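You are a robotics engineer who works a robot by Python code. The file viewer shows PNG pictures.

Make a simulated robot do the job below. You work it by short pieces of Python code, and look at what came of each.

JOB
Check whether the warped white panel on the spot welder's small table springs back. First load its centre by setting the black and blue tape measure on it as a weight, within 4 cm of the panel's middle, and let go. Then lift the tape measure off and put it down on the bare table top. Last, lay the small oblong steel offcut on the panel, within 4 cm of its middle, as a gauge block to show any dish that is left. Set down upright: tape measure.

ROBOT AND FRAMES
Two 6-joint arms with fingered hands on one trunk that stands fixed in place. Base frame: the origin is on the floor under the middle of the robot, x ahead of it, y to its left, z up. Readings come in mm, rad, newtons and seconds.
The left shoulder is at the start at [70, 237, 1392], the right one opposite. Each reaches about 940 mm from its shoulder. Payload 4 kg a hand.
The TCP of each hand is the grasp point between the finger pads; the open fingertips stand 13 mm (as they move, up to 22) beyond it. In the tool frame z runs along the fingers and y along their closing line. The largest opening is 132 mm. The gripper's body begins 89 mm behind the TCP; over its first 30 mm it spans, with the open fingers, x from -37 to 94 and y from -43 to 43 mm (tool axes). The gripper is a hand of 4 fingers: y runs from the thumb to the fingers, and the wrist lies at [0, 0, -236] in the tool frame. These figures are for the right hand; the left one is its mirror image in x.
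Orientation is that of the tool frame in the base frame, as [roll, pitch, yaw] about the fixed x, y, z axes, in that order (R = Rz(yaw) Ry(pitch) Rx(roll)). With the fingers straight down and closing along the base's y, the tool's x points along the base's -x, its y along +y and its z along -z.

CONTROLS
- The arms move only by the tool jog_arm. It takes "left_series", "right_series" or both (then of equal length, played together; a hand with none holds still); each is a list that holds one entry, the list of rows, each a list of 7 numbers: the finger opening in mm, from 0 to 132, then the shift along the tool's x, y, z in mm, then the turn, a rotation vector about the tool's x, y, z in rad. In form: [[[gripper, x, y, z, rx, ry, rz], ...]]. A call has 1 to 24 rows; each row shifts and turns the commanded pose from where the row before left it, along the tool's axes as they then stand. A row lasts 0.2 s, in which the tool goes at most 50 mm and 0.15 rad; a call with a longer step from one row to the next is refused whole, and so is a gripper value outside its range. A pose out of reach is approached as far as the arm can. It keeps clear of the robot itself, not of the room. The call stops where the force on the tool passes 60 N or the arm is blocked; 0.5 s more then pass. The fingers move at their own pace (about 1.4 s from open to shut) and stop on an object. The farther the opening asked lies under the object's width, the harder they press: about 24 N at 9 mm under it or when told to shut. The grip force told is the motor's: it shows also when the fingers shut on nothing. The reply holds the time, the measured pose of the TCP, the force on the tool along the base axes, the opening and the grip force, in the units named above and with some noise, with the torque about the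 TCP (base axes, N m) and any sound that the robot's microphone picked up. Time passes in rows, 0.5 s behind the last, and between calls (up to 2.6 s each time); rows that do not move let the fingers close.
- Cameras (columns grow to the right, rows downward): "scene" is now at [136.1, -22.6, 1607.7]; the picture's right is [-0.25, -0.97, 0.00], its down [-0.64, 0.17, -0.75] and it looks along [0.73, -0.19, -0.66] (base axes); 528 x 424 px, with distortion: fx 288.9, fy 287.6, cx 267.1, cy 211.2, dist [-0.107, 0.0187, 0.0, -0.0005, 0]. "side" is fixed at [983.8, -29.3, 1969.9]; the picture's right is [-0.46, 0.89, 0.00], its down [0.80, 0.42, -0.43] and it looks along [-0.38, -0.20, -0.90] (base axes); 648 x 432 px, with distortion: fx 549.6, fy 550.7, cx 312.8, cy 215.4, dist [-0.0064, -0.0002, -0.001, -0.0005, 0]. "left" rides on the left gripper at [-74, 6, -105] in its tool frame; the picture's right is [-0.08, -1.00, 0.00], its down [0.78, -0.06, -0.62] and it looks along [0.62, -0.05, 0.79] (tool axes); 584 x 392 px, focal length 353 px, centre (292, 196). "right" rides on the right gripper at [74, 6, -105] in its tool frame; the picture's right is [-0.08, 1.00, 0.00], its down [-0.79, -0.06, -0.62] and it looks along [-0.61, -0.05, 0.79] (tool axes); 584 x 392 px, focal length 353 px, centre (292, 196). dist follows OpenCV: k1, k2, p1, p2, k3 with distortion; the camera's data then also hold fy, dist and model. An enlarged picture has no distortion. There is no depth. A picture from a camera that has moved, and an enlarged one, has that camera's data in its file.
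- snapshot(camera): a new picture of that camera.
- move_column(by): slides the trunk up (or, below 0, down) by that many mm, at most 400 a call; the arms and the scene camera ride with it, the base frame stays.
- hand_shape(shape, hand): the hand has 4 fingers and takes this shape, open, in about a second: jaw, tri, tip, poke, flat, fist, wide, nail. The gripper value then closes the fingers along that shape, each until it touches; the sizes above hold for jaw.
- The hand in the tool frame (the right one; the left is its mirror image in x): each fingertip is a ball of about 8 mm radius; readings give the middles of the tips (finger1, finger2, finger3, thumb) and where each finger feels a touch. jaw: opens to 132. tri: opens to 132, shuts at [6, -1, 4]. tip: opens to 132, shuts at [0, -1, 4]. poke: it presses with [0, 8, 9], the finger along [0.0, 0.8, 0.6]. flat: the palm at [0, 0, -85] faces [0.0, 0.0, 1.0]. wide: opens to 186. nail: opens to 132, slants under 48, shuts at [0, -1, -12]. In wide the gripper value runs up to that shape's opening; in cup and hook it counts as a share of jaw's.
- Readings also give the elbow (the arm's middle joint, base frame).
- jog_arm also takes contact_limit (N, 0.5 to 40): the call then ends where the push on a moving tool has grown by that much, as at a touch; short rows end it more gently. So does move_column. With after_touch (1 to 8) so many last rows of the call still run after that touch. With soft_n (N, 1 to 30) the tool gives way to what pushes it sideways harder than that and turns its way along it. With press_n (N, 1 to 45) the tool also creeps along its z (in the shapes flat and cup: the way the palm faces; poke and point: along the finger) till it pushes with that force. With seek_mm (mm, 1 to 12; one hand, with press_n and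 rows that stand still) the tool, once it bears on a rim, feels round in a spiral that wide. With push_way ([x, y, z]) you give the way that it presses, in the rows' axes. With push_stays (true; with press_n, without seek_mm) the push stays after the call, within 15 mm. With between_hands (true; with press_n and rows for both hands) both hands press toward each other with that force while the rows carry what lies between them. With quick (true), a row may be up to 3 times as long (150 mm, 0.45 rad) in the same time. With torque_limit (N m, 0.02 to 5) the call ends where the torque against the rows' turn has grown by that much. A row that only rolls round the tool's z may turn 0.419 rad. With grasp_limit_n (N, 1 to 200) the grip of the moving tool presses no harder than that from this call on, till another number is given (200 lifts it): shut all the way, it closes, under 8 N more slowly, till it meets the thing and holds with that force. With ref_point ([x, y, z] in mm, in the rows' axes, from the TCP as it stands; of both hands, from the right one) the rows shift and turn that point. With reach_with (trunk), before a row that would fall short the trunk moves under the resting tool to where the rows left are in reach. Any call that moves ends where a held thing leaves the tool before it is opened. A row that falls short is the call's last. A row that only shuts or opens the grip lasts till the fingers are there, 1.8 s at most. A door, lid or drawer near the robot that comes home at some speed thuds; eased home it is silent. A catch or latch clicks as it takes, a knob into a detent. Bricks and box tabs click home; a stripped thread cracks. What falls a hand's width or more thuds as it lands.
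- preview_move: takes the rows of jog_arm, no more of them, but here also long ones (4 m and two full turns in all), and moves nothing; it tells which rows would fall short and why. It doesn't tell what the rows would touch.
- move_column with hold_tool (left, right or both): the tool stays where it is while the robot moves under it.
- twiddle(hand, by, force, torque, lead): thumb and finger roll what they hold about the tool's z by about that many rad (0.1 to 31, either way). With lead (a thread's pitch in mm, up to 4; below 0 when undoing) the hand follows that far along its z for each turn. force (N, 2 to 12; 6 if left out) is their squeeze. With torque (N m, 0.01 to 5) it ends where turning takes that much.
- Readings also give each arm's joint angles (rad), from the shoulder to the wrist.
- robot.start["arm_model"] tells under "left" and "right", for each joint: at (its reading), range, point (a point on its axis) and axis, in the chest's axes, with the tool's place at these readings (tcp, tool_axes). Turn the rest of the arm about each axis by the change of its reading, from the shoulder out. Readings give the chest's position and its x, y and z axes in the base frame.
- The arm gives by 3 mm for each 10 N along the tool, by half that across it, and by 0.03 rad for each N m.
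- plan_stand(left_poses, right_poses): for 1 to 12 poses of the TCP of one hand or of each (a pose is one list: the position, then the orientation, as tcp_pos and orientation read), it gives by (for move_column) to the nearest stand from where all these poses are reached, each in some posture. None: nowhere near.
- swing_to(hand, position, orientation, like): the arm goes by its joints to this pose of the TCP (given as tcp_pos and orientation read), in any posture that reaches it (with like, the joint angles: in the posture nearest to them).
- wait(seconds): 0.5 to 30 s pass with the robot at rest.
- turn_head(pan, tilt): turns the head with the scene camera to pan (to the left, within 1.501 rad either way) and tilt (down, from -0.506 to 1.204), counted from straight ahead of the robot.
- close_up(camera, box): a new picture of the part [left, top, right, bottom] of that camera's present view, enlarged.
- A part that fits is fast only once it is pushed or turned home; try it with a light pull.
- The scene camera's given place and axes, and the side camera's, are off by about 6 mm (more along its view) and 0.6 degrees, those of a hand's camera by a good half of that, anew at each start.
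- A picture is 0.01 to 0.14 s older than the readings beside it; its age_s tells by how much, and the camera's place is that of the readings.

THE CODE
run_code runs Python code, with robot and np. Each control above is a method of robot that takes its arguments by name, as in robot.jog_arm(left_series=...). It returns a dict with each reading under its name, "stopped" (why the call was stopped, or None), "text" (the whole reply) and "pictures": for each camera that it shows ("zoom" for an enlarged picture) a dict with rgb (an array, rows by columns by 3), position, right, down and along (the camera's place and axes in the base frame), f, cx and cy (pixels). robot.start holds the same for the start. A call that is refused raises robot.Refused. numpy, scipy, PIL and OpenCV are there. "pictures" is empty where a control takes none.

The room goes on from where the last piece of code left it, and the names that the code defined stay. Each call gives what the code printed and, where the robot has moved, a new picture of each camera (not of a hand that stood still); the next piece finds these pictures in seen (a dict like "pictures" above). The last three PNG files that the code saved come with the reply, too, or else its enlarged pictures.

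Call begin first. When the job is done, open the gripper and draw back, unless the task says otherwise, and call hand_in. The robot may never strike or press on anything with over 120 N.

Request:
begin()

```text
The code runs in /workdir/runs/start0.
time_s: 0.0
left_tcp_pos: [699.2, 237.2, 999.0]
left_orientation: [3.141, 0.0, 3.141]
left_ft_force: [0.0, 0.5, 0.3]
left_moment: [0.01, -0.02, 0.01]
left_finger_gap: 131.7
left_gripper_force: 0.0
left_shape: jaw
left_fingertips: [[-23.2, 74.4, 4.7], [0.1, 74.3, 5.0], [23.1, 73.9, 4.5], [0.1, -76.4, 3.8]]
left_joint angles: [0.852, 0.0, 0.0, 0.976, 0.0, -1.829, 1.571]
left_elbow: [360.9, 236.9, 1182.3]
right_tcp_pos: [481.2, -492.2, 1244.6]
right_orientation: [3.14, -0.001, 3.141]
right_ft_force: [-0.6, -0.5, -1.3]
right_moment: [-0.05, 0.0, 0.02]
right_finger_gap: 132.1
right_gripper_force: 0.3
right_shape: jaw
right_fingertips: [[23.2, 73.5, 4.9], [0.6, 74.1, 5.8], [-23.2, 74.1, 4.7], [-0.2, -75.1, 3.8]]
right_joint angles: [-0.269, 2.222, 0.0, 1.772, -0.976, 1.183, 1.744]
right_elbow: [159.1, -524.2, 1594.2]
trunk travel left (down, up): [-875.0, 65.0]
chest position: [0.1, 0.9, 1391.8]
chest axes: [[1.0, 0.0002, -0.0003], [-0.0002, 1.0, 0.0001], [0.0003, -0.0001, 1.0]]
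head pan, tilt: [-0.258, 0.721]
at 0 s; pictures: scene, right, left, side
```

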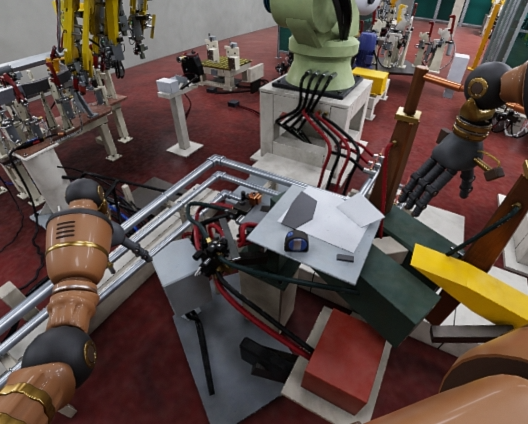

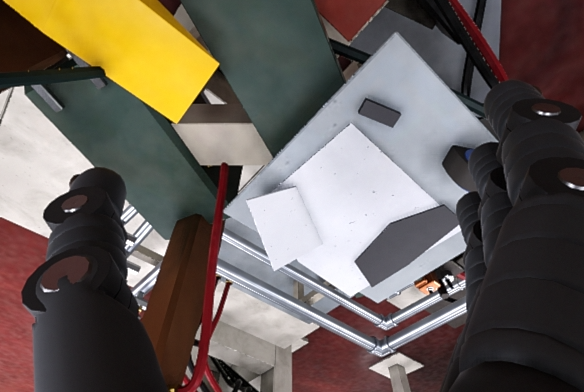

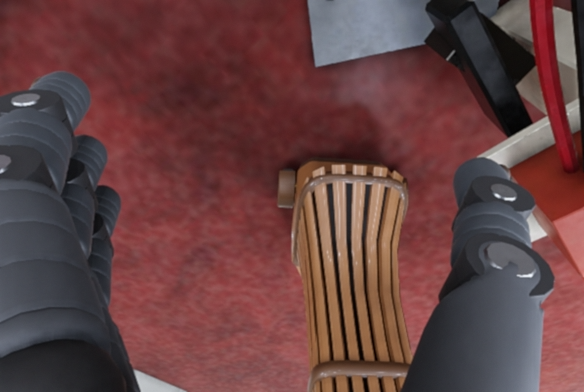

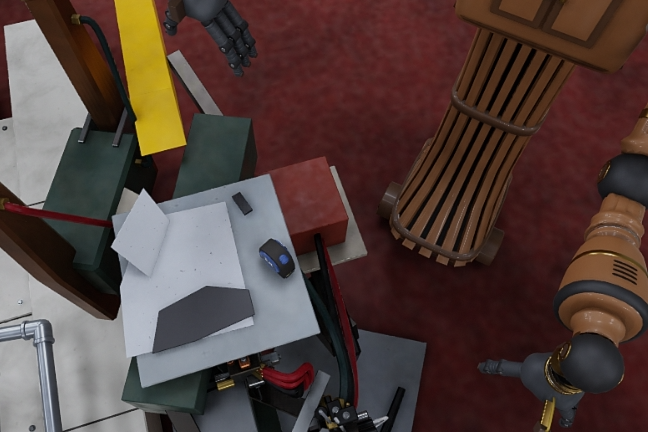

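```python
import pickle, cv2
from PIL import Image
print(robot.start.keys())
for k,v in robot.start['pictures'].items():
    print(k,{a:(b if a!='rgb' else b.shape) for a,b in v.items()})
print(robot.start['arm_model'])
z1=robot.close_up(camera='side',box=[90,150,350,400])
z2=robot.close_up(camera='scene',box=[235,165,405,300])
z3=robot.close_up(camera='right',box=[210,20,510,320])
for z in (z1,z2,z3):
    print({a:(b if a!='rgb' else b.shape) for a,b in z['pictures']['zoom'].items()})
```

```text
dict_keys(['stopped', 'text', 'time_s', 'left_tcp_pos', 'left_orientation', 'left_ft_force', 'left_moment', 'left_finger_gap', 'left_gripper_force', 'left_shape', 'left_fingertips', 'left_joint angles', 'left_elbow', 'right_tcp_pos', 'right_orientation', 'right_ft_force', 'right_moment', 'right_finger_gap', 'right_gripper_force', 'right_shape', 'right_fingertips', 'right_joint angles', 'right_elbow', 'trunk travel left (down, up)', 'chest position', 'chest axes', 'head pan, tilt', 'pictures', 'arm_model'])
scene {'position': array([ 136.1,  -22.6, 1607.7]), 'right': array([-0.2546, -0.9671,  0.    ]), 'down': array([-0.6388,  0.1682, -0.7507]), 'along': array([ 0.726 , -0.1911, -0.6606]), 'f': 288.9, 'cx': 267.1, 'cy': 211.2, 'fy': 287.6, 'dist': array([-0.107 ,  0.0187,  0.    , -0.0005,  0.    ]), 'model': 'radial', 'age_s': 0.025, 'rgb': (424, 528, 3)}
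right {'position': array([ 405.2, -484.9, 1348.4]), 'right': array([7.640e-02, 9.971e-01, 5.000e-04]), 'down': array([ 0.786 , -0.0605,  0.6153]), 'along': array([ 0.6136, -0.0466, -0.7882]), 'f': 352.9, 'cx': 292.0, 'cy': 196.0, 'age_s': 0.05, 'rgb': (392, 584, 3)}
left {'position': array([ 772.5,  244. , 1103.8]), 'right': array([ 7.850e-02, -9.969e-01,  3.000e-04]), 'down': array([-0.7846, -0.0617,  0.6168]), 'along': array([-0.615 , -0.0487, -0.787 ]), 'f': 352.9, 'cx': 292.0, 'cy': 196.0, 'age_s': 0.036, 'rgb': (392, 584, 3)}
side {'position': array([ 983.8,  -29.3, 1969.9]), 'right': array([-0.4649,  0.8854,  0.    ]), 'down': array([ 0.8011,  0.4207, -0.4257]), 'along': array([-0.3769, -0.1979, -0.9049]), 'f': 549.6, 'cx': 312.8, 'cy': 215.4, 'fy': 550.7, 'dist': array([-0.0064, -0.0002, -0.001 , -0.0005,  0.    ]), 'model': 'radial', 'age_s': 0.031, 'rgb': (432, 648, 3)}
{'left': {'at': [0.8519, 0.0, 0.0, 0.97651, -0.00017, -1.82841, 1.57062], 'range': [[-1.15192, 2.96706], [-0.40143, 2.56563], [0.0, 0.0], [0.03491, 2.51327], [-2.86234, 2.86234], [-2.00713, 2.00713], [-3.00197, 3.00197]], 'point': [[69.5, 163.9, 0.3], [69.5, 236.8, 0.3], [150.5, 236.8, -70.5], [359.9, 236.8, -212.1], [473.6, 236.8, -214.5], [698.2, 236.8, -155.3], [698.2, 236.8, -210.3]], 'axis': [[0.0, -1.0, 0.0001], [0.6583, 0.0, 0.7527], [0.0, 0.0, 0.0], [0.0, -1.0, 0.0001], [-0.9669, 0.0, -0.255], [0.0, -1.0, -0.0001], [-0.0003, -0.0001, 1.0]], 'slides': [False, False, False, False, False, False, False], 'tcp': [698.2, 236.8, -391.6], 'tool_axes': [[-1.0, 0.0001, -0.0003], [0.0001, 1.0, 0.0001], [0.0003, 0.0001, -1.0]]}, 'right': {'at': [-0.26878, 2.2218, 0.0, 1.77221, -0.97564, 1.18403, 1.74323], 'range': [[-1.15192, 2.96706], [-0.40143, 2.56563], [0.0, 0.0], [0.03491, 2.51327], [-2.86234, 2.86234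], [-2.00713, 2.00713], [-3.00197, 3.00197]], 'point': [[69.5, -163.7, 0.3], [69.5, -236.6, 0.3], [86.8, -322.2, 63.1], [157.3, -521.7, 201.4], [268.0, -528.7, 176.5], [480.0, -491.7, 89.0], [480.0, -491.8, 34.0]], 'axis': [[0.0, -1.0, 0.0001], [-0.9642, 0.0, 0.2653], [0.0, 0.0, 0.0], [0.211, 0.6061, 0.7669], [0.9125, 0.1591, -0.3768], [-0.1718, 0.9851, -0.0002], [0.0004, -0.0001, -1.0]], 'slides': [False, False, False, False, False, False, False], 'tcp': [480.1, -491.8, -147.4], 'tool_axes': [[-1.0, -0.0001, -0.0004], [-0.0001, 1.0, -0.0001], [0.0004, -0.0001, -1.0]]}}
{'position': array([ 983.8,  -29.3, 1969.9]), 'right': array([-0.4649,  0.8854,  0.    ]), 'down': array([ 0.8011,  0.4207, -0.4257]), 'along': array([-0.3769, -0.1979, -0.9049]), 'f': 959.0, 'cx': 486.1, 'cy': 113.8, 'age_s': 0.031, 'rgb': (436, 648, 3)}
{'position': array([ 136.1,  -22.6, 1607.7]), 'right': array([-0.2546, -0.9671,  0.    ]), 'down': array([-0.6388,  0.1682, -0.7507]), 'along': array([ 0.726 , -0.1911, -0.6606]), 'f': 869.4, 'cx': 97.5, 'cy': 145.1, 'age_s': 0.025, 'rgb': (425, 528, 3)}
{'position': array([ 405.2, -484.9, 1348.4]), 'right': array([7.640e-02, 9.971e-01, 5.000e-04]), 'down': array([ 0.786 , -0.0605,  0.6153]), 'along': array([ 0.6136, -0.0466, -0.7882]), 'f': 461.1, 'cx': 203.1, 'cy': 230.0, 'age_s': 0.05, 'rgb': (392, 584, 3)}
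at 0 s; pictures: 002_zoom.png, 003_zoom.png, 004_zoom.png
```

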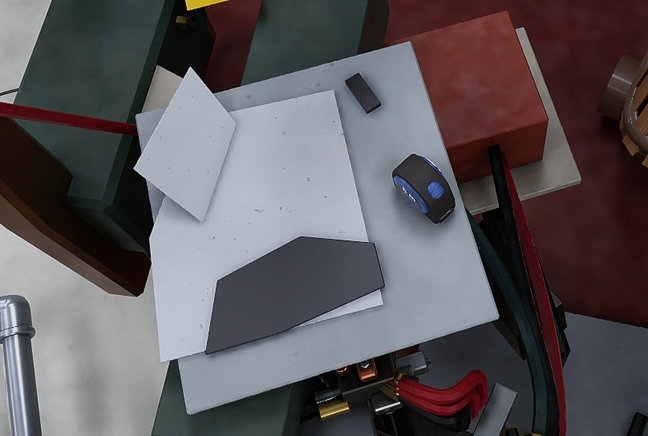

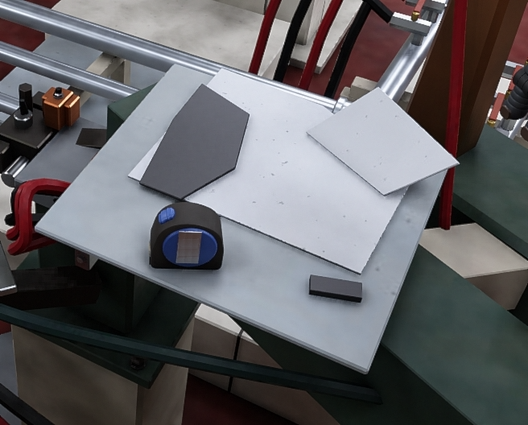

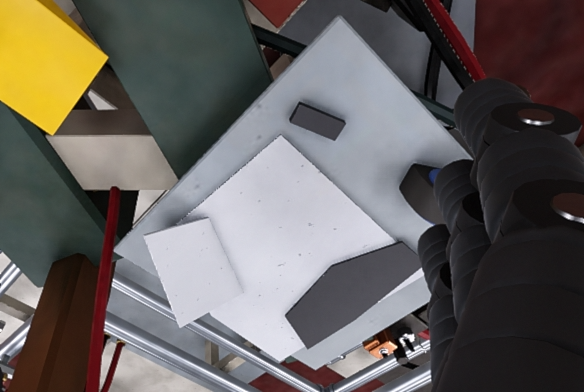

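```python
from scipy.spatial.transform import Rotation as Ro
np.set_printoptions(precision=3,suppress=True)
def ray(c,u,v):
    if 'dist' in c:
        K=np.array([[c['f'],0,c['cx']],[0,c.get('fy',c['f']),c['cy']],[0,0,1.]])
        x,y=cv2.undistortPoints(np.array([[[u,v]]],float),K,np.array(c['dist'],float))[0,0]
    else:
        x=(u-c['cx'])/c['f'];y=(v-c['cy'])/c['f']
    d=x*np.array(c['right'])+y*np.array(c['down'])+np.array(c['along'])
    return np.array(c['position'],float),d/np.linalg.norm(d)
def tri(*obs):
    A=np.zeros((3,3));b=np.zeros(3);R=[]
    for c,u,v in obs:
        o,d=ray(c,u,v);M=np.eye(3)-np.outer(d,d);A+=M;b+=M@o;R.append((o,M))
    p=np.linalg.solve(A,b)
    return p,[round(float(np.linalg.norm(M@(p-o))),1) for o,M in R]
def onz(c,u,v,z):
    o,d=ray(c,u,v);return o+d*(z-o[2])/d[2]
def proj(c,p):
    q=np.array(p,float)-c['position'];x=q@c['right']/(q@c['along']);y=q@c['down']/(q@c['along'])
    if 'dist' in c:
        k=c['dist'];r2=x*x+y*y;s=1+k[0]*r2+k[1]*r2*r2
        x,y=x*s+2*k[2]*x*y+k[3]*(r2+2*x*x),y*s+k[2]*(r2+2*y*y)+2*k[3]*x*y
    return np.array([c['f']*x+c['cx'],c.get('fy',c['f'])*y+c['cy']])
S,C,Rr=[z['pictures']['zoom'] for z in (z1,z2,z3)]
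print('table near right',tri((S,411,42),(C,368,371),(Rr,339,16)))
print('table near left',tri((S,498,317),(C,35,229)))
print('table far left',tri((S,189,413),(C,174,65),(Rr,316,369)))
print('table far right',tri((S,136,115),(Rr,114,249)))
print('panel near right',tri((S,333,90),(C,361,272),(Rr,282,136)))
print('panel near left',tri((S,383,304),(C,128,176)))
print('panel far left',tri((S,161,361),(C,221,69),(Rr,279,362)))
print('small sheet',tri((S,191,67),(C,459,162),(Rr,144,236)),tri((S,236,121),(C,385,194),(Rr,208,218)),tri((S,203,221),(C,307,133),(Rr,243,292)),tri((S,134,169),(C,379,88),(Rr,180,328)))
print('offcut',tri((S,363,92),(C,336,286),(Rr,318,120)))
print('tape button',tri((S,435,189),(C,167,214)))
a=robot.close_up(camera='side',box=[225,215,333,300])
b=robot.close_up(camera='scene',box=[275,220,365,275])
c=robot.close_up(camera='scene',box=[300,175,395,250])
```

```text
table near right (array([ 511.159, -378.652,  936.932]), [3.9, 4.9, 2.0])
table near left (array([ 762.754, -125.122,  935.162]), [5.8, 5.8])
table far left (array([1001.924, -361.563,  936.022]), [7.1, 7.4, 1.1])
table far right (array([ 748.096, -619.187,  936.609]), [3.8, 3.8])
panel near right (array([ 614.46 , -424.786,  942.969]), [5.6, 5.3, 2.1])
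panel near left (array([ 809.891, -241.128,  941.581]), [6.0, 6.0])
panel far left (array([ 972.718, -416.69 ,  940.902]), [7.5, 8.7, 1.5])
small sheet (array([ 685.339, -563.844,  995.842]), [5.7, 6.2, 2.2]) (array([ 704.607, -501.761,  946.564]), [6.7, 7.1, 2.1]) (array([ 823.91 , -466.235,  943.382]), [6.9, 7.3, 1.4]) (array([ 818.645, -542.828,  999.702]), [6.4, 6.5, 1.0])
offcut (array([ 600.902, -391.197,  945.365]), [5.3, 6.1, 3.4])
tape button (array([ 686.671, -242.367, 1003.17 ]), [5.3, 5.3])
at 0 s; pictures: 005_zoom.png, 006_zoom.png, 007_zoom.png
```

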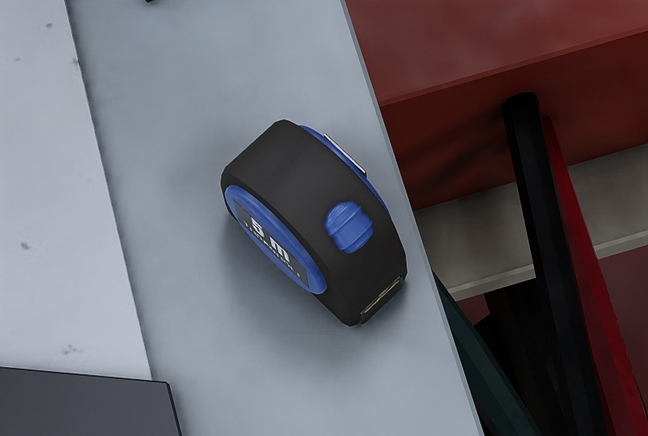

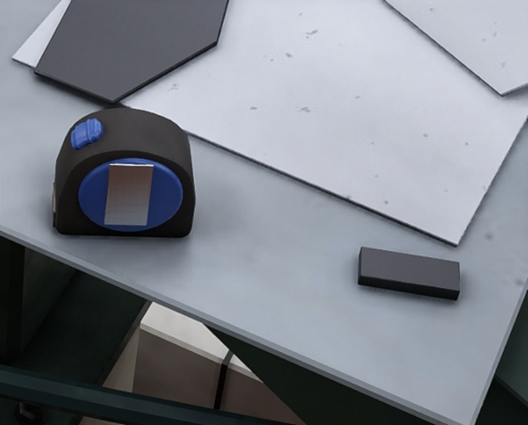

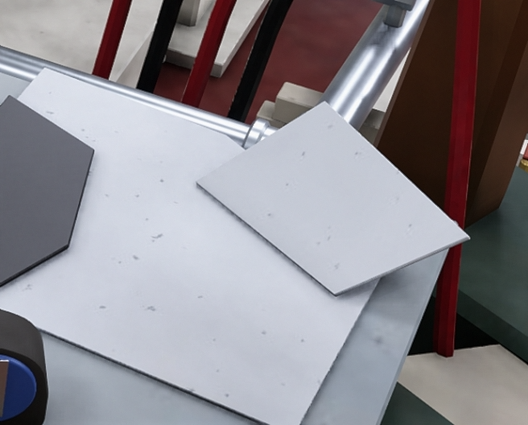

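```python
A_,B_,C_=[z['pictures']['zoom'] for z in (a,b,c)]
P0=robot.start['pictures']
print('tape bottom near edge',onz(B_,57,235,936),onz(B_,190,237,936))
print('offcut top',[onz(B_,u,v,946) for u,v in [(361,247),(459,262),(459,291),(359,276)]])
print('offcut bottom',[onz(B_,u,v,936) for u,v in [(359,284),(458,299)]])
print('dark',[tri((S,*s),(C,*c_),(Rr,*r)) for s,c_,r in [((300,237),(236,167),(331,266)),((217,281),(249,114),(286,316)),((206,353),(203,84),(308,348)),((374,243),(178,198),(402,242))]])
print('yellow',tri((P0['side'],185,146),(P0['right'],219,63),(P0['scene'],415,245)),tri((P0['side'],141,155),(P0['right'],177,122)))
def Rm(o): return Ro.from_euler('xyz',o).as_matrix()
def Rdown(yang):
    # tool z down, tool y at angle yang (deg) in base
    t=np.radians(yang);y=np.array([np.cos(t),np.sin(t),0]);z=np.array([0,0,-1.]);return np.column_stack([np.cross(y,z),y,z])
def eul(R): return list(Ro.from_matrix(R).as_euler('xyz'))
last=robot.start
def rows_to(p,R,g,step=40,astep=0.12,frm=None,nmin=1):
    p0,R0=frm if frm is not None else (np.array(last['right_tcp_pos']),Rm(last['right_orientation']))
    p=np.array(p,float);rv=Ro.from_matrix(R0.T@R).as_rotvec()
    n=int(max(nmin,np.ceil(np.linalg.norm(p-p0)/step),np.ceil(np.linalg.norm(rv)/astep)))
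    rows=[];Rc=R0.copy()
    for i in range(n):
        d=Rc.T@((p-p0)/n);rows.append([float(g),*map(float,d),*map(float,rv/n)]);Rc=Rc@Ro.from_rotvec(rv/n).as_matrix()
    return rows
def show(r):
    print({k:r[k] for k in r if k.startswith('right_') and k not in('right_shape',)},'stopped:',r['stopped'],'t',r.get('time_s'))
    ex=[l for l in r['text'].split('\n') if not l.startswith(('left_','right_','time_s','trunk','chest','head'))]
    if ex: print(ex)
def jog(rows,quiet=False,**k):
    global last
    last=robot.jog_arm(right_series=[rows],**k)
    if not quiet: show(last)
    return last
def go(p,R,g,step=40,astep=0.12,nmin=1,quiet=False,**k):
    return jog(rows_to(p,R,g,step,astep,nmin=nmin),quiet=quiet,**k)
for ya in (165,-15,135,90):
    print(ya,robot.plan_stand(right_poses=[[680,-262,970,*eul(Rdown(ya))],[680,-262,1100,*eul(Rdown(ya))],[793,-421,975,*eul(Rdown(ya))],[793,-421,1100,*eul(Rdown(ya))],[600,-391,945,*eul(Rdown(ya))]])['text'])
print(robot.preview_move(right_series=[rows_to([640,-380,1150],Rdown(90),132)])['text'])
```

```text
tape bottom near edge [ 678.726 -221.385  936.   ] [ 659.594 -288.668  936.   ]
offcut top [array([ 623.053, -367.545,  946.   ]), array([ 601.174, -411.681,  946.   ]), array([ 584.177, -402.798,  946.   ]), array([ 605.802, -358.34 ,  946.   ])]
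offcut bottom [array([ 608.1  , -361.164,  936.   ]), array([ 586.418, -405.617,  936.   ])]
dark [(array([ 788.437, -361.185,  943.777]), [5.5, 5.7, 1.9]), (array([ 872.984, -412.332,  944.073]), [7.3, 6.6, 2.1]), (array([ 942.862, -378.933,  943.701]), [6.9, 6.6, 2.2]), (array([ 756.751, -283.503,  944.626]), [6.5, 7.4, 2.2])]
yellow (array([ 540.289, -569.838,  981.578]), [14.7, 25.6, 21.5]) (array([ 598.367, -651.75 ,  934.896]), [4.9, 4.9])
165 by: None
-15 by: None
135 by: None
90 by: None
right hand would fall short: row 3, 4, 5, 6 (row 3: joint 2 at its end (1 is at the shoulder); short by 7.0 mm and 0.0 rad; no clear posture reaches the last pose from here; it does with the tool turned by [0.367, -0.367, 0.0] rad about the base axes; with reach_with the robot looks for a place from which the rows are in reach)
right fingertips at the last pose, as now bent (base frame): [[616.0, -306.0, 1145.0], [639.0, -306.0, 1145.0], [662.0, -306.0, 1145.0], [640.0, -455.0, 1146.0]]
at 0 s; pictures: scene, side
```

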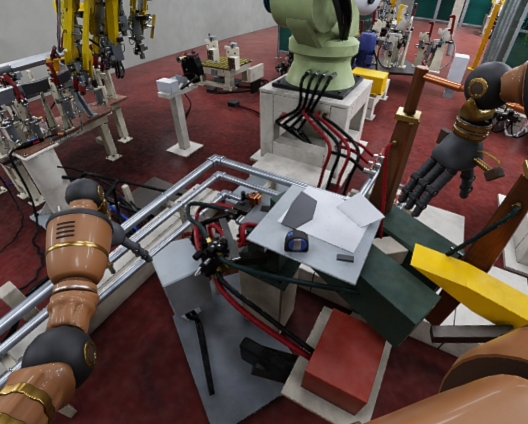

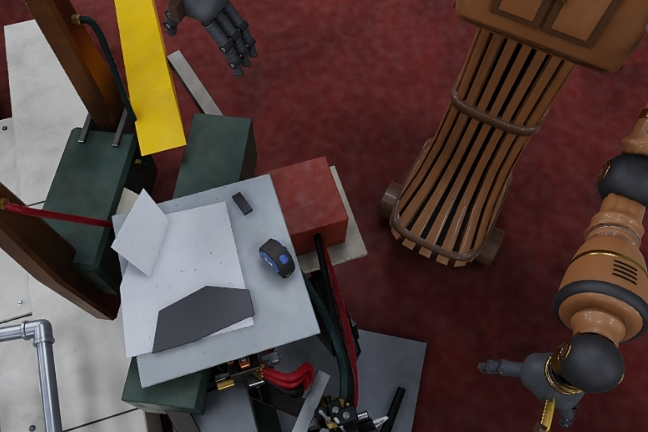

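```python
from scipy.optimize import least_squares
AM=robot.start['arm_model']['right']
def fk(q,chest=np.array([0.1,0.9,1391.8])):
    R=np.eye(3);t=np.zeros(3);pts=[]
    for i in range(7):
        ax=np.array(AM['axis'][i]);p=np.array(AM['point'][i])
        pts.append(R@p+t+chest)
        if np.linalg.norm(ax)<.5: continue
        Ri=Ro.from_rotvec(ax/np.linalg.norm(ax)*(q[i]-AM['at'][i])).as_matrix()
        t=R@(p-Ri@p)+t;R=R@Ri
    return R@np.array(AM['tcp'])+t+chest,R@np.array(AM['tool_axes']).T,pts
idx=[0,1,3,4,5,6];rg=np.array(AM['range'])[idx]
def ik(p,R,q0,dz=0):
    ch=np.array([0.1,0.9,1391.8+dz])
    def f(x):
        q=np.zeros(7);q[idx]=x;pp,RR,_=fk(q,ch)
        return np.r_[pp-p,200*Ro.from_matrix(RR@R.T).as_rotvec()]
    s=least_squares(f,np.clip(np.array(q0)[idx],rg[:,0]+1e-4,rg[:,1]-1e-4),bounds=(rg[:,0],rg[:,1]))
    q=np.zeros(7);q[idx]=s.x
    return q,np.linalg.norm(s.fun),fk(q,ch)[2]
def allik(p,R,dz=0,n=25):
    out=[];rs=np.random.RandomState(0)
    for i in range(n):
        q0=np.zeros(7);q0[idx]=rs.uniform(rg[:,0],rg[:,1])
        q,e,pts=ik(np.array(p,float),R,q0,dz)
        if e<1 and not any(np.abs(q-o[0]).max()<.05 for o in out): out.append((q,pts[3],pts[5]))
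    return out
def Rt(head,tilt,flip=False):
    # tool z leans from straight down toward heading (deg); y horizontal; unflipped: camera on the wrist's (under) side
    h=np.radians(head);t=np.radians(tilt)
    z=np.array([np.cos(h)*np.sin(t),np.sin(h)*np.sin(t),-np.cos(t)]);y=np.array([-np.sin(h),np.cos(h),0])
    if flip:y=-y
    return np.column_stack([np.cross(y,z),y,z])
for name,p,h in [('tape',[685,-260,970],-106),('tape hi',[685,-260,1060],-106),('mid',[793,-421,975],-20),('mid hi',[793,-421,1060],-20),('off',[601,-388,942],-116),('off2',[601,-388,942],64),('offmid',[793,-421,948],-20)]:
    for t,dz in [(30,0),(20,-120)]:
        for fl in (False,True):
            print(name,t,dz,fl)
            for q,e,w in allik(p,Rt(h,t,fl),dz,12): print('   ',q,e.round(),w.round())
```

```text
tape 30 0 False
    [ 0.965 -0.135  0.     0.572 -0.564 -1.738  0.358] [ 379. -187. 1216.] [ 718. -146. 1175.]
tape 30 0 True
    [ 0.965 -0.135  0.     0.572 -0.564 -1.738 -2.784] [ 379. -187. 1216.] [ 718. -146. 1175.]
    [ 0.966 -0.135  0.     0.571  2.577  1.737  0.359] [ 380. -187. 1216.] [ 718. -146. 1175.]
tape 20 -120 False
tape 20 -120 True
tape hi 30 0 False
    [ 0.97  -0.146  0.     0.826 -0.61  -1.958  0.217] [ 380. -183. 1218.] [ 718. -146. 1265.]
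tape hi 30 0 True
    [ 0.97  -0.146  0.     0.826 -0.61  -1.958 -2.924] [ 380. -183. 1218.] [ 718. -146. 1265.]
    [ 0.97  -0.146  0.     0.825  2.532  1.958  0.218] [ 380. -183. 1218.] [ 718. -146. 1265.]
tape hi 20 -120 False
tape hi 20 -120 True
mid 30 0 False
    [ 0.813  0.241  0.     0.846  0.062 -1.159 -1.365] [ 344. -321. 1176.] [ 682. -381. 1180.]
mid 30 0 True
    [ 0.813  0.24   0.     0.846  0.062 -1.159  1.777] [ 344. -321. 1176.] [ 682. -381. 1180.]
mid 20 -120 False
    [ 1.059  0.257  0.     0.788  0.075 -1.514 -1.416] [ 387. -327. 1130.] [ 717. -393. 1197.]
mid 20 -120 True
    [ 1.06   0.256  0.     0.787  0.075 -1.514  1.726] [ 387. -327. 1130.] [ 717. -393. 1197.]
mid hi 30 0 False
    [ 0.855  0.26   0.     1.017  0.073 -1.372 -1.37 ] [ 352. -328. 1189.] [ 682. -381. 1265.]
mid hi 30 0 True
    [ 0.855  0.26   0.     1.017  0.073 -1.372  1.771] [ 352. -328. 1189.] [ 682. -381. 1265.]
mid hi 20 -120 False
    [ 1.171  0.26   0.     0.826  0.058 -1.661 -1.429] [ 401. -328. 1166.] [ 717. -393. 1282.]
mid hi 20 -120 True
    [ 1.171  0.26   0.     0.825  0.057 -1.661  1.712] [ 401. -328. 1166.] [ 717. -393. 1282.]
off 30 0 False
    [ 0.65   0.084  0.     1.069 -0.438 -1.905  0.289] [ 311. -266. 1127.] [ 653. -282. 1147.]
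off 30 0 True
    [ 0.65   0.084  0.     1.069 -0.438 -1.905 -2.853] [ 311. -266. 1127.] [ 653. -282. 1147.]
    [0.65  0.084 0.    1.068 2.703 1.904 0.289] [ 311. -266. 1127.] [ 653. -282. 1147.]
off 20 -120 False
off 20 -120 True
off2 30 0 False
    [ 0.389  0.563  0.     1.287 -2.121  1.55   0.334] [ 214. -427. 1124.] [ 549. -494. 1147.]
    [ 0.389  0.564  0.     1.288  1.021 -1.55  -2.807] [ 214. -427. 1124.] [ 549. -494. 1147.]
off2 30 0 True
    [ 0.389  0.564  0.     1.288  1.021 -1.55   0.334] [ 214. -427. 1124.] [ 549. -494. 1147.]
    [ 0.389  0.563  0.     1.288 -2.121  1.55  -2.807] [ 214. -427. 1124.] [ 549. -494. 1147.]
off2 20 -120 False
    [-0.969  2.566  0.     1.5    0.064  0.607 -0.088] [ 335. -431. 1417.] [ 565. -461. 1164.]
    [ 0.54   0.575  0.     1.499  0.89  -1.889 -2.6  ] [ 251. -430. 1030.] [ 566. -461. 1164.]
    [ 0.54   0.574  0.     1.499 -2.252  1.889  0.542] [ 251. -430. 1030.] [ 566. -461. 1164.]
off2 20 -120 True
    [ 0.54   0.575  0.     1.499  0.89  -1.889  0.542] [ 251. -430. 1030.] [ 566. -461. 1164.]
    [ 0.54   0.574  0.     1.499 -2.252  1.889 -2.6  ] [ 251. -430. 1030.] [ 566. -461. 1164.]
offmid 30 0 False
    [ 0.817  0.233  0.     0.762  0.057 -1.078 -1.365] [ 345. -318. 1176.] [ 682. -381. 1153.]
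offmid 30 0 True
    [ 0.817  0.233  0.     0.761  0.056 -1.078  1.776] [ 345. -318. 1176.] [ 682. -381. 1153.]
offmid 20 -120 False
    [ 1.036  0.253  0.     0.753  0.077 -1.457 -1.414] [ 384. -326. 1122.] [ 717. -393. 1170.]
offmid 20 -120 True
    [ 1.036  0.253  0.     0.753  0.077 -1.456  1.728] [ 384. -326. 1122.] [ 717. -393. 1170.]
at 0 s; pictures: none, as the robot has not moved
```

```python
q0=[0.813,0.24,0,0.846,0.062,-1.159,1.777]
for name,p,h,t in [('tape',[685,-260,975],74,30),('tape hi',[685,-260,1060],74,30),('tape hi2',[685,-260,1120],74,30),('view',[690,-330,1170],20,35),('view',[690,-330,1200],0,40),('mid',[793,-421,980],0,30),('mid',[793,-421,980],15,30),('mid hi',[793,-421,1080],0,30),('offhi',[601,-388,1050],64,30),('off',[601,-388,942],64,25),('offmid',[793,-421,948],-15,27)]:
    q,e,pts=ik(np.array(p,float),Rt(h,t,True),q0);print(name,h,t,q,round(e,2),pts[3].round(),pts[5].round())
qv,e,_=ik(np.array([660,-330,1200.]),Rt(10,40,True),q0);print(qv,e)
qs=np.array(last['right_joint angles'])
for s in np.linspace(0,1,11):
    p,R,pts=fk(qs+(qv-qs)*s);print(round(s,1),p.round(),R[:,2].round(2),pts[3].round(),pts[5].round())
print('post top',tri((P0['scene'],408,115),(P0['side'],0,200)))
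print('red',tri((S,135,129),(Rr,116,188),(C,446,227)))
```

```text
tape 74 30 [ 0.69   0.252  0.     1.062  0.717 -1.661  0.23 ] 0.0 [ 315. -325. 1144.] [ 652. -374. 1180.]
tape hi 74 30 [ 0.751  0.274  0.     1.205  0.75  -1.828  0.35 ] 0.0 [ 328. -333. 1161.] [ 652. -374. 1265.]
tape hi2 74 30 [ 0.823  0.284  0.     1.26   0.775 -1.932  0.423] 0.0 [ 343. -336. 1181.] [ 652. -374. 1325.]
view 20 35 [ 0.653  0.412  0.     1.682  0.617 -1.732  1.36 ] 0.0 [ 294. -379. 1150.] [ 563. -376. 1364.]
view 0 40 [ 0.637  0.317  0.     1.825  0.322 -1.752  1.651] 0.0 [ 298. -347. 1137.] [ 538. -330. 1381.]
mid 0 30 [ 0.819  0.307  0.     0.829  0.322 -1.157  1.345] 0.0 [ 340. -344. 1182.] [ 675. -421. 1185.]
mid 15 30 [ 0.88   0.345  0.     0.703  0.493 -1.162  0.996] 0.0 [ 350. -357. 1201.] [ 679. -452. 1185.]
mid hi 0 30 [ 0.875  0.334  0.     1.017  0.318 -1.397  1.395] 0.0 [ 350. -353. 1199.] [ 675. -421. 1285.]
offhi 64 30 [ 0.462  0.655  0.     1.468  1.114 -1.717  0.516] 0.0 [ 224. -454. 1152.] [ 549. -494. 1255.]
off 64 25 [ 0.409  0.533  0.     1.311  0.907 -1.604  0.366] 0.0 [ 221. -418. 1121.] [ 557. -478. 1156.]
offmid -15 27 [ 0.868  0.247  0.     0.681  0.123 -1.095  1.65 ] 0.0 [ 355. -323. 1192.] [ 689. -393. 1159.]
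[ 0.573  0.453  0.     1.905  0.57  -1.736  1.602] 2.1038182042959064e-12
0.0 [ 480. -491. 1244.] [ 0. -0. -1.] [ 157. -521. 1593.] [ 480. -491. 1481.]
0.1 [ 543. -442. 1257.] [ 0.35  0.32 -0.88] [ 130. -555. 1547.] [ 462. -517. 1466.]
0.2 [ 602. -418. 1308.] [ 0.65  0.49 -0.58] [ 111. -578. 1493.] [ 448. -534. 1446.]
0.3 [ 644. -432. 1371.] [ 0.86  0.46 -0.22] [ 102. -592. 1435.] [ 441. -541. 1423.]
0.4 [ 667. -475. 1418.] [0.96 0.27 0.08] [ 102. -594. 1374.] [ 440. -538. 1400.]
0.5 [ 676. -530. 1428.] [ 0.98 -0.02  0.2 ] [ 113. -584. 1315.] [ 445. -526. 1380.]
0.6 [ 680. -569. 1397.] [ 0.95 -0.27  0.14] [ 134. -564. 1260.] [ 455. -505. 1364.]
0.7 [ 685. -571. 1337.] [ 0.91 -0.4  -0.08] [ 162. -534. 1213.] [ 469. -477. 1356.]
0.8 [ 688. -525. 1271.] [ 0.86 -0.36 -0.36] [ 196. -494. 1176.] [ 484. -441. 1355.]
0.9 [ 683. -439. 1221.] [ 0.78 -0.16 -0.6 ] [ 233. -447. 1151.] [ 499. -401. 1364.]
1.0 [ 660. -330. 1200.] [ 0.63  0.11 -0.77] [ 271. -392. 1138.] [ 510. -356. 1381.]
post top (array([ 861.429, -648.089, 1240.512]), [29.6, 29.6])
red (array([ 741.173, -642.166,  826.047]), [29.5, 16.0, 14.6])
at 0 s; pictures: none, as the robot has not moved
```

```python
try:
    last=robot.swing_to(hand='right',position=[660,-330,1200],orientation=eul(Rt(10,40,True)),like=[float(x) for x in qv])
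    show(last)
except robot.Refused as e: print('refused',e)
```

```text
refused it found no way there; nothing moved
at 0 s; pictures: scene, side
```

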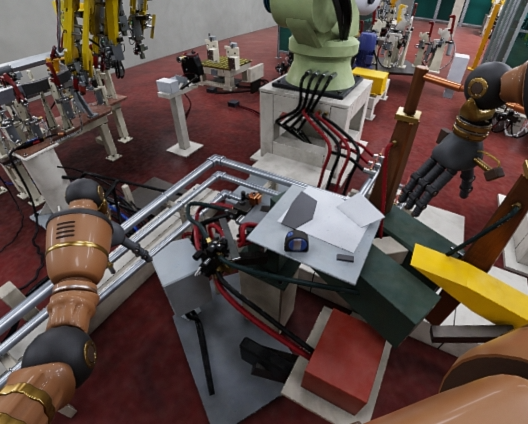

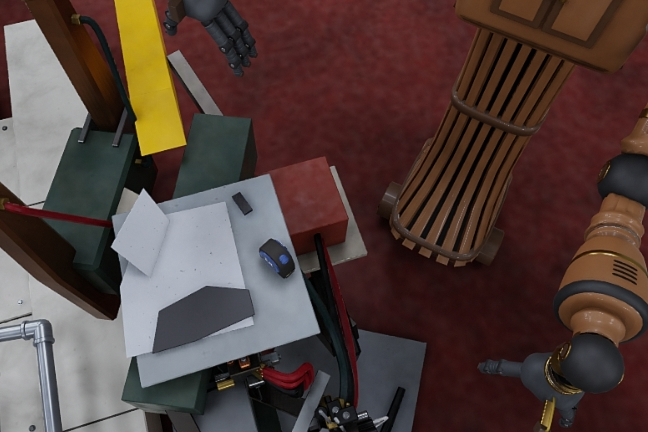

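```python
r=robot.turn_head(pan=-0.75,tilt=0.45)
s1=robot.snapshot(camera='scene')['pictures']['scene']
Image.fromarray(s1['rgb']).resize((1056,848),Image.LANCZOS).save('s1.png')
Image.fromarray(P0['side']['rgb']).resize((1296,864),Image.LANCZOS).save('s2.png')
print({k:v for k,v in s1.items() if k!='rgb'})
```

```text
{'position': array([ 121.8,  -66.2, 1632.8]), 'right': array([-0.68 , -0.733,  0.   ]), 'down': array([-0.321,  0.297, -0.899]), 'along': array([ 0.659, -0.612, -0.437]), 'f': 288.9, 'cx': 267.1, 'cy': 211.2, 'fy': 287.6, 'dist': array([-0.107,  0.019,  0.   , -0.001,  0.   ]), 'model': 'radial', 'age_s': 0.015}
at 1 s; pictures: scene, side, s1.png, s2.png
```

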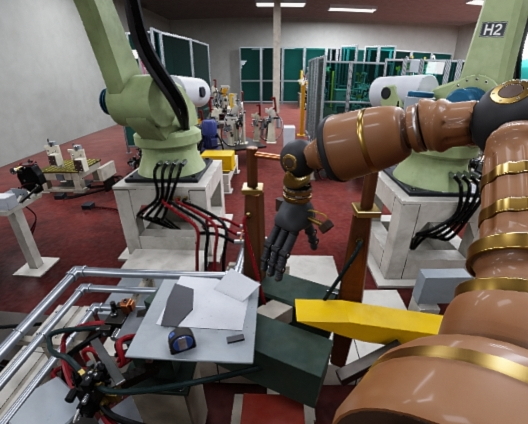

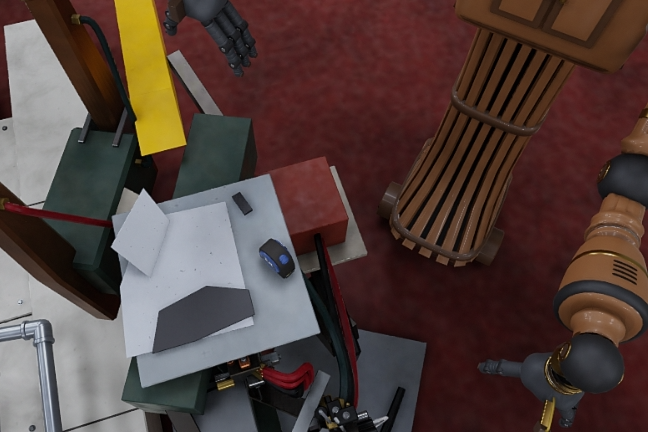

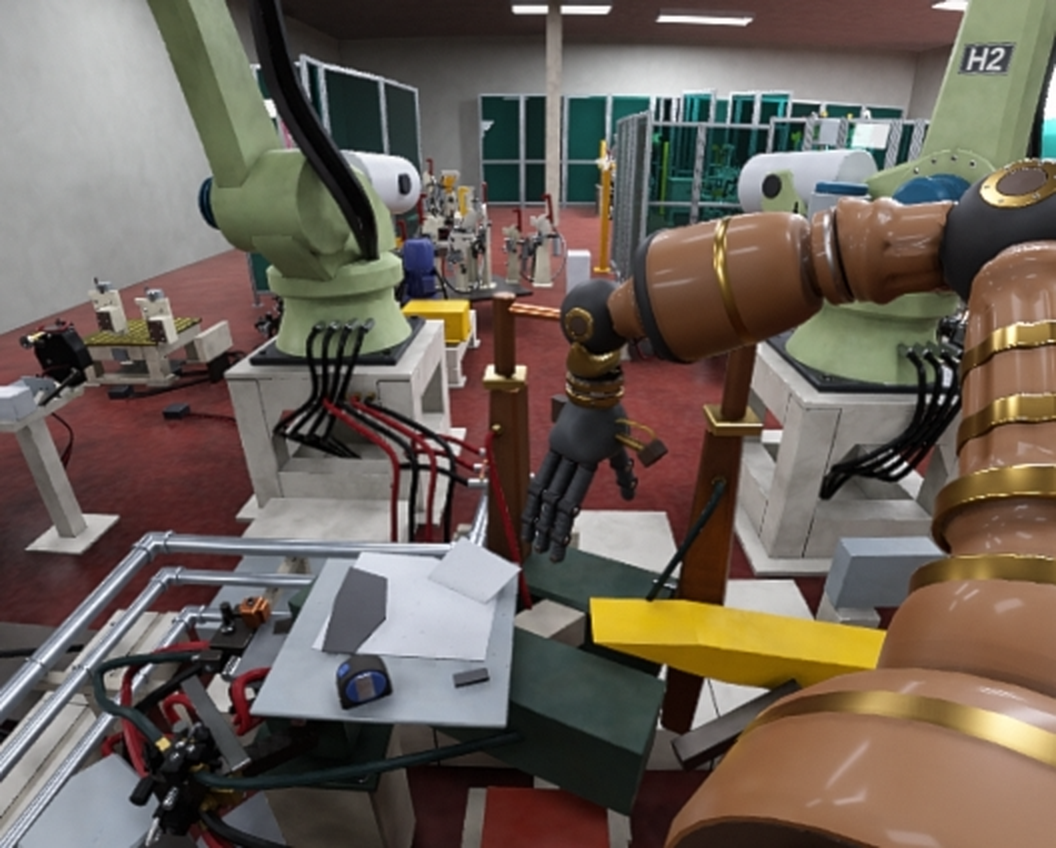

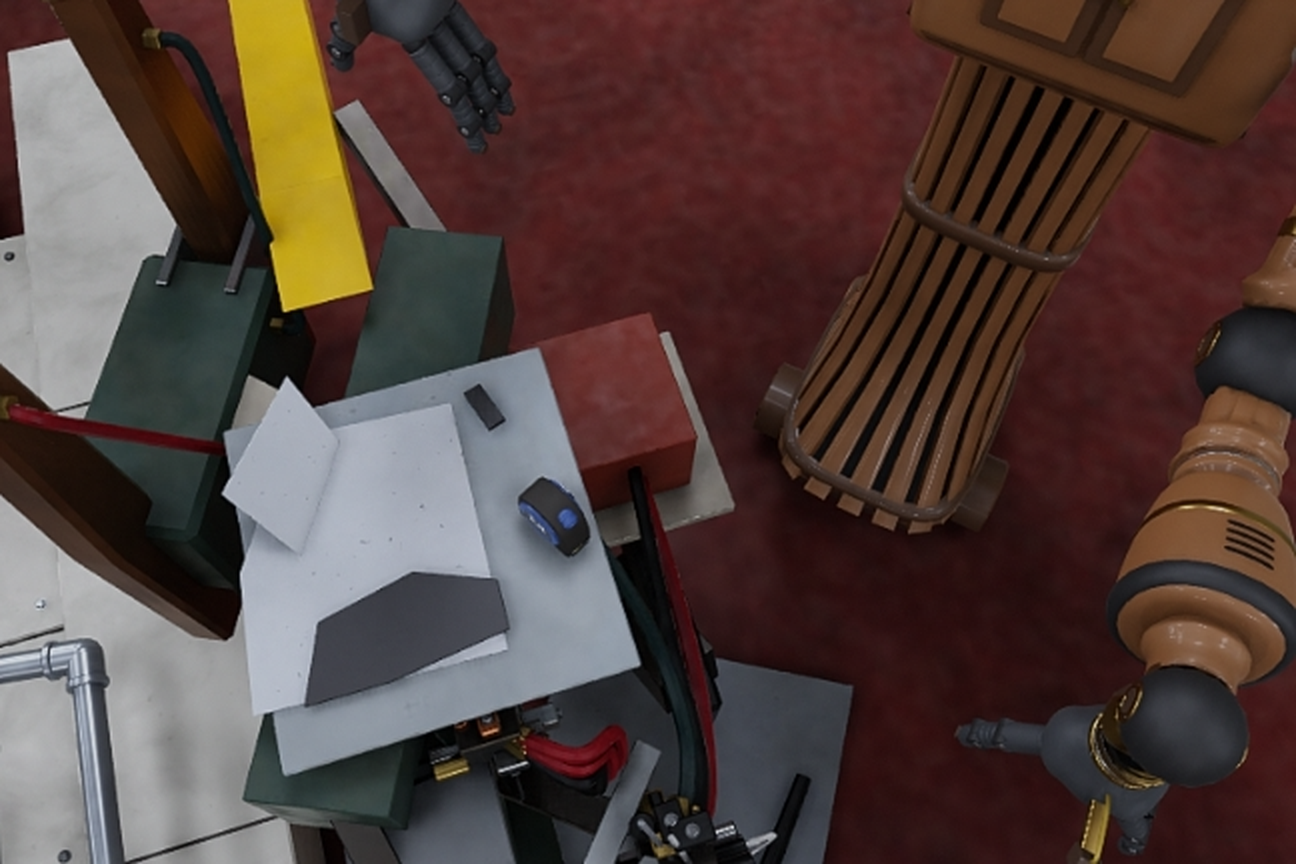

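```python
sd=P0['side']
f1=tri((s1,248.5,215),(sd,4,203.5));f2=tri((s1,359,243),(sd,75.5,19));print(f1,f2)
print('yellow',tri((s1,295,299),(sd,141,155)),tri((s1,296,321),(sd,186,145)))
for nm,uv,f in [('top1',(252,148),f1[0]),('top2',(370,172),f2[0])]:
    o,d=ray(s1,*uv);k=np.linalg.norm((f-o)[:2])/np.linalg.norm(d[:2]);print(nm,o+k*d)
# candidates for legs: elbow rolls down, hand pointing forward/left
for p,h,t in [([660,-400,1330],20,85),([660,-400,1300],20,70),([680,-380,1330],20,90)]:
    for fl in (True,False):
        print(p,h,t,fl)
        for q,e,w in allik(p,Rt(h,t,fl),0,20): print('   ',q,e.round(),w.round())
```

```text
(array([ 864.489, -665.25 , 1156.776]), [3.1, 3.1]) (array([ 487.159, -812.899, 1149.894]), [8.7, 8.7])
yellow (array([ 602.283, -648.236,  938.664]), [5.9, 5.9]) (array([ 534.001, -577.279,  937.212]), [5.0, 5.0])
top1 [ 854.281 -677.691 1404.5  ]
top2 [ 492.192 -810.415 1379.454]
[660, -400, 1330] 20 85 True
    [ 0.134  1.217  0.     1.95   1.236 -0.342  1.622] [ 117. -572. 1273.] [ 439. -481. 1351.]
    [ 0.134  1.217  0.     1.95  -1.907  0.342 -1.519] [ 117. -572. 1273.] [ 439. -480. 1351.]
    [-0.358  1.925  0.     1.95  -1.244 -0.378 -1.691] [ 142. -572. 1497.] [ 439. -480. 1351.]
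[660, -400, 1330] 20 85 False
    [ 0.134  1.217  0.     1.95   1.236 -0.342 -1.52 ] [ 117. -572. 1273.] [ 439. -481. 1351.]
    [ 0.134  1.217  0.     1.95  -1.906  0.342  1.622] [ 117. -572. 1273.] [ 439. -480. 1351.]
    [-0.358  1.925  0.     1.95  -1.244 -0.378  1.451] [ 142. -572. 1497.] [ 439. -480. 1351.]
    [-0.359  1.925  0.     1.95   1.897  0.378 -1.69 ] [ 143. -572. 1498.] [ 439. -481. 1351.]
[660, -400, 1300] 20 70 True
    [ 0.29   1.107  0.     1.927  1.231 -0.78   1.572] [ 146. -556. 1248.] [ 451. -476. 1381.]
    [-0.35   2.035  0.     1.927 -1.176 -0.138 -1.645] [ 154. -556. 1532.] [ 451. -476. 1381.]
    [-0.35   2.035  0.     1.927  1.963  0.138  1.499] [ 154. -556. 1532.] [ 451. -476. 1381.]
    [ 0.291  1.107  0.     1.927 -1.911  0.781 -1.569] [ 146. -556. 1247.] [ 451. -476. 1381.]
[660, -400, 1300] 20 70 False
    [ 0.29   1.107  0.     1.927  1.231 -0.78  -1.569] [ 146. -556. 1248.] [ 451. -476. 1381.]
    [ 0.291  1.107  0.     1.927 -1.911  0.78   1.572] [ 146. -556. 1247.] [ 451. -476. 1381.]
    [-0.35   2.035  0.     1.927 -1.177 -0.138  1.497] [ 154. -556. 1532.] [ 451. -476. 1381.]
    [-0.35   2.035  0.     1.927  1.963  0.138 -1.643] [ 154. -556. 1532.] [ 451. -476. 1381.]
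[680, -380, 1330] 20 90 True
    [ 0.235  0.98   0.     1.92   1.165 -0.417  1.495] [ 147. -533. 1205.] [ 458. -461. 1330.]
    [ 0.235  0.98   0.     1.92  -1.977  0.418 -1.646] [ 147. -533. 1205.] [ 458. -461. 1330.]
[680, -380, 1330] 20 90 False
    [ 0.235  0.98   0.     1.919  1.166 -0.417 -1.647] [ 147. -533. 1205.] [ 458. -461. 1330.]
    [ 0.235  0.98   0.     1.92  -1.977  0.418  1.495] [ 147. -533. 1205.] [ 458. -461. 1330.]
    [-0.553  2.161  0.     1.92  -1.156 -0.716  1.529] [ 201. -533. 1546.] [ 458. -461. 1330.]
    [-0.553  2.162  0.     1.919  1.986  0.716 -1.612] [ 201. -533. 1546.] [ 458. -461. 1330.]
at 1 s; pictures: none, as the robot has not moved
```

```python
def pathinfo(qa,qb,v=True):
    pa=fk(qa)[0];pb=fk(qb)[0];dev=0
    for s in np.linspace(0,1,9):
        p,R,pts=fk(qa+(qb-qa)*s);u=np.clip((p-pa)@(pb-pa)/((pb-pa)@(pb-pa)),0,1);d=np.linalg.norm(p-pa-u*(pb-pa));dev=max(dev,d)
        if v:print(round(s,2),p.round(),R[:,2].round(2),pts[3].round(),pts[5].round(),round(d))
    return dev
qm=np.array([0.134,1.217,0,1.95,1.236,-0.342,1.622])
print(pathinfo(qs,qm));print(pathinfo(qm,qv))
qm=np.array([0.15,1.3,0,1.95,0.3,0.0,1.65])
print(pathinfo(qs,qm));print(pathinfo(qm,qv))
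```

```text
0.0 [ 480. -491. 1244.] [ 0. -0. -1.] [ 157. -521. 1593.] [ 480. -491. 1481.] 0
0.12 [ 513. -418. 1251.] [ 0.2   0.37 -0.91] [ 139. -546. 1561.] [ 466. -507. 1465.] 53
0.25 [ 552. -369. 1291.] [ 0.41  0.63 -0.66] [ 124. -566. 1524.] [ 455. -517. 1448.] 77
0.38 [ 588. -354. 1344.] [ 0.6   0.71 -0.36] [ 112. -581. 1485.] [ 446. -523. 1429.] 79
0.5 [ 618. -370. 1388.] [ 0.75  0.65 -0.09] [ 104. -590. 1443.] [ 439. -523. 1410.] 78
0.62 [ 640. -401. 1408.] [0.86 0.5  0.06] [ 101. -594. 1400.] [ 436. -519. 1392.] 80
0.75 [ 655. -427. 1398.] [0.93 0.35 0.09] [ 102. -592. 1356.] [ 435. -510. 1376.] 73
0.88 [ 662. -430. 1367.] [0.96 0.29 0.02] [ 108. -585. 1314.] [ 436. -497. 1362.] 47
1.0 [ 660. -400. 1330.] [ 0.94  0.34 -0.09] [ 117. -572. 1273.] [ 439. -481. 1351.] 0
80.10861268236545
0.0 [ 660. -400. 1330.] [ 0.94  0.34 -0.09] [ 117. -572. 1273.] [ 439. -481. 1351.] 0
0.12 [ 666. -398. 1306.] [ 0.93  0.31 -0.18] [ 130. -559. 1245.] [ 445. -473. 1348.] 12
0.25 [ 671. -395. 1283.] [ 0.92  0.28 -0.27] [ 145. -542. 1219.] [ 453. -462. 1346.] 21
0.38 [ 675. -391. 1262.] [ 0.9   0.25 -0.36] [ 163. -523. 1197.] [ 462. -450. 1346.] 28
0.5 [ 678. -384. 1243.] [ 0.87  0.21 -0.45] [ 182. -501. 1177.] [ 472. -435. 1349.] 32
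0.62 [ 678. -375. 1227.] [ 0.83  0.18 -0.53] [ 204. -477. 1162.] [ 482. -418. 1353.] 32
0.75 [ 675. -363. 1215.] [ 0.77  0.15 -0.61] [ 226. -451. 1150.] [ 492. -399. 1360.] 27
0.88 [ 669. -348. 1205.] [ 0.71  0.13 -0.69] [ 248. -422. 1142.] [ 502. -379. 1369.] 16
1.0 [ 660. -330. 1200.] [ 0.63  0.11 -0.77] [ 271. -392. 1138.] [ 510. -356. 1381.] 0
32.18688447792685
0.0 [ 480. -491. 1244.] [ 0. -0. -1.] [ 157. -521. 1593.] [ 480. -491. 1481.] 0
0.12 [ 506. -441. 1245.] [ 0.17  0.27 -0.95] [ 139. -544. 1564.] [ 467. -505. 1469.] 46
0.25 [ 535. -399. 1265.] [ 0.34  0.49 -0.8 ] [ 124. -563. 1531.] [ 455. -515. 1455.] 75
0.38 [ 563. -370. 1299.] [ 0.49  0.63 -0.6 ] [ 113. -578. 1496.] [ 446. -520. 1440.] 86
0.5 [ 587. -357. 1340.] [ 0.62  0.69 -0.36] [ 105. -588. 1458.] [ 440. -521. 1425.] 81
0.62 [ 608. -359. 1380.] [ 0.73  0.67 -0.13] [ 101. -593. 1419.] [ 436. -518. 1411.] 64
0.75 [ 625. -372. 1411.] [0.81 0.59 0.05] [ 102. -594. 1379.] [ 434. -511. 1398.] 40
0.88 [ 638. -389. 1429.] [0.86 0.47 0.18] [ 106. -590. 1340.] [ 434. -501. 1386.] 18
1.0 [ 650. -403. 1433.] [0.9  0.36 0.24] [ 115. -581. 1302.] [ 436. -487. 1377.] 0
86.28487931818724
0.0 [ 650. -403. 1433.] [0.9  0.36 0.24] [ 115. -581. 1302.] [ 436. -487. 1377.] 0
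0.12 [ 670. -437. 1416.] [0.96 0.18 0.19] [ 127. -569. 1269.] [ 442. -480. 1370.] 43
0.25 [ 685. -462. 1389.] [0.99 0.03 0.1 ] [ 142. -553. 1239.] [ 450. -470. 1365.] 78
0.38 [ 695. -474. 1354.] [ 1.   -0.07 -0.03] [ 160. -534. 1212.] [ 459. -458. 1361.] 101
0.5 [ 700. -470. 1316.] [ 0.98 -0.12 -0.18] [ 180. -511. 1189.] [ 469. -442. 1360.] 109
0.62 [ 700. -452. 1278.] [ 0.93 -0.12 -0.35] [ 202. -485. 1169.] [ 480. -424. 1361.] 103
0.75 [ 693. -420. 1244.] [ 0.86 -0.07 -0.51] [ 225. -457. 1154.] [ 491. -404. 1364.] 81
0.88 [ 680. -378. 1217.] [ 0.76  0.01 -0.65] [ 248. -426. 1144.] [ 501. -381. 1371.] 46
1.0 [ 660. -330. 1200.] [ 0.63  0.11 -0.77] [ 271. -392. 1138.] [ 510. -356. 1381.] 0
109.44249012664125
at 1 s; pictures: none, as the robot has not moved
```

```python
qm=[0.134,1.217,0,1.95,1.236,-0.342,1.622]
try:
    last=robot.swing_to(hand='right',position=[660,-400,1330],orientation=eul(Rt(20,85,True)),like=qm)
    show(last)
    last=robot.swing_to(hand='right',position=[660,-330,1200],orientation=eul(Rt(10,40,True)),like=[float(x) for x in qv])
    show(last)
except robot.Refused as e: print('refused',e)
r=robot.turn_head(pan=-0.45,tilt=0.8)
```

```text
{'right_tcp_pos': [659.2, -401.5, 1329.2], 'right_orientation': [3.135, -1.481, 0.352], 'right_ft_force': [-0.9, -0.4, -0.1], 'right_moment': [0.01, -0.01, 0.03], 'right_finger_gap': 132.1, 'right_gripper_force': 0.1, 'right_fingertips': [[23.2, 73.5, 4.9], [0.6, 74.1, 5.8], [-23.2, 74.1, 4.7], [-0.2, -75.1, 3.8]], 'right_joint angles': [-0.361, 1.929, 0.0, 1.955, 1.918, 0.384, 1.433], 'right_elbow': [144.7, -573.8, 1498.6]} stopped: None t 6.8
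refused it found no way there; nothing moved
at 8 s; pictures: scene, right, side
```

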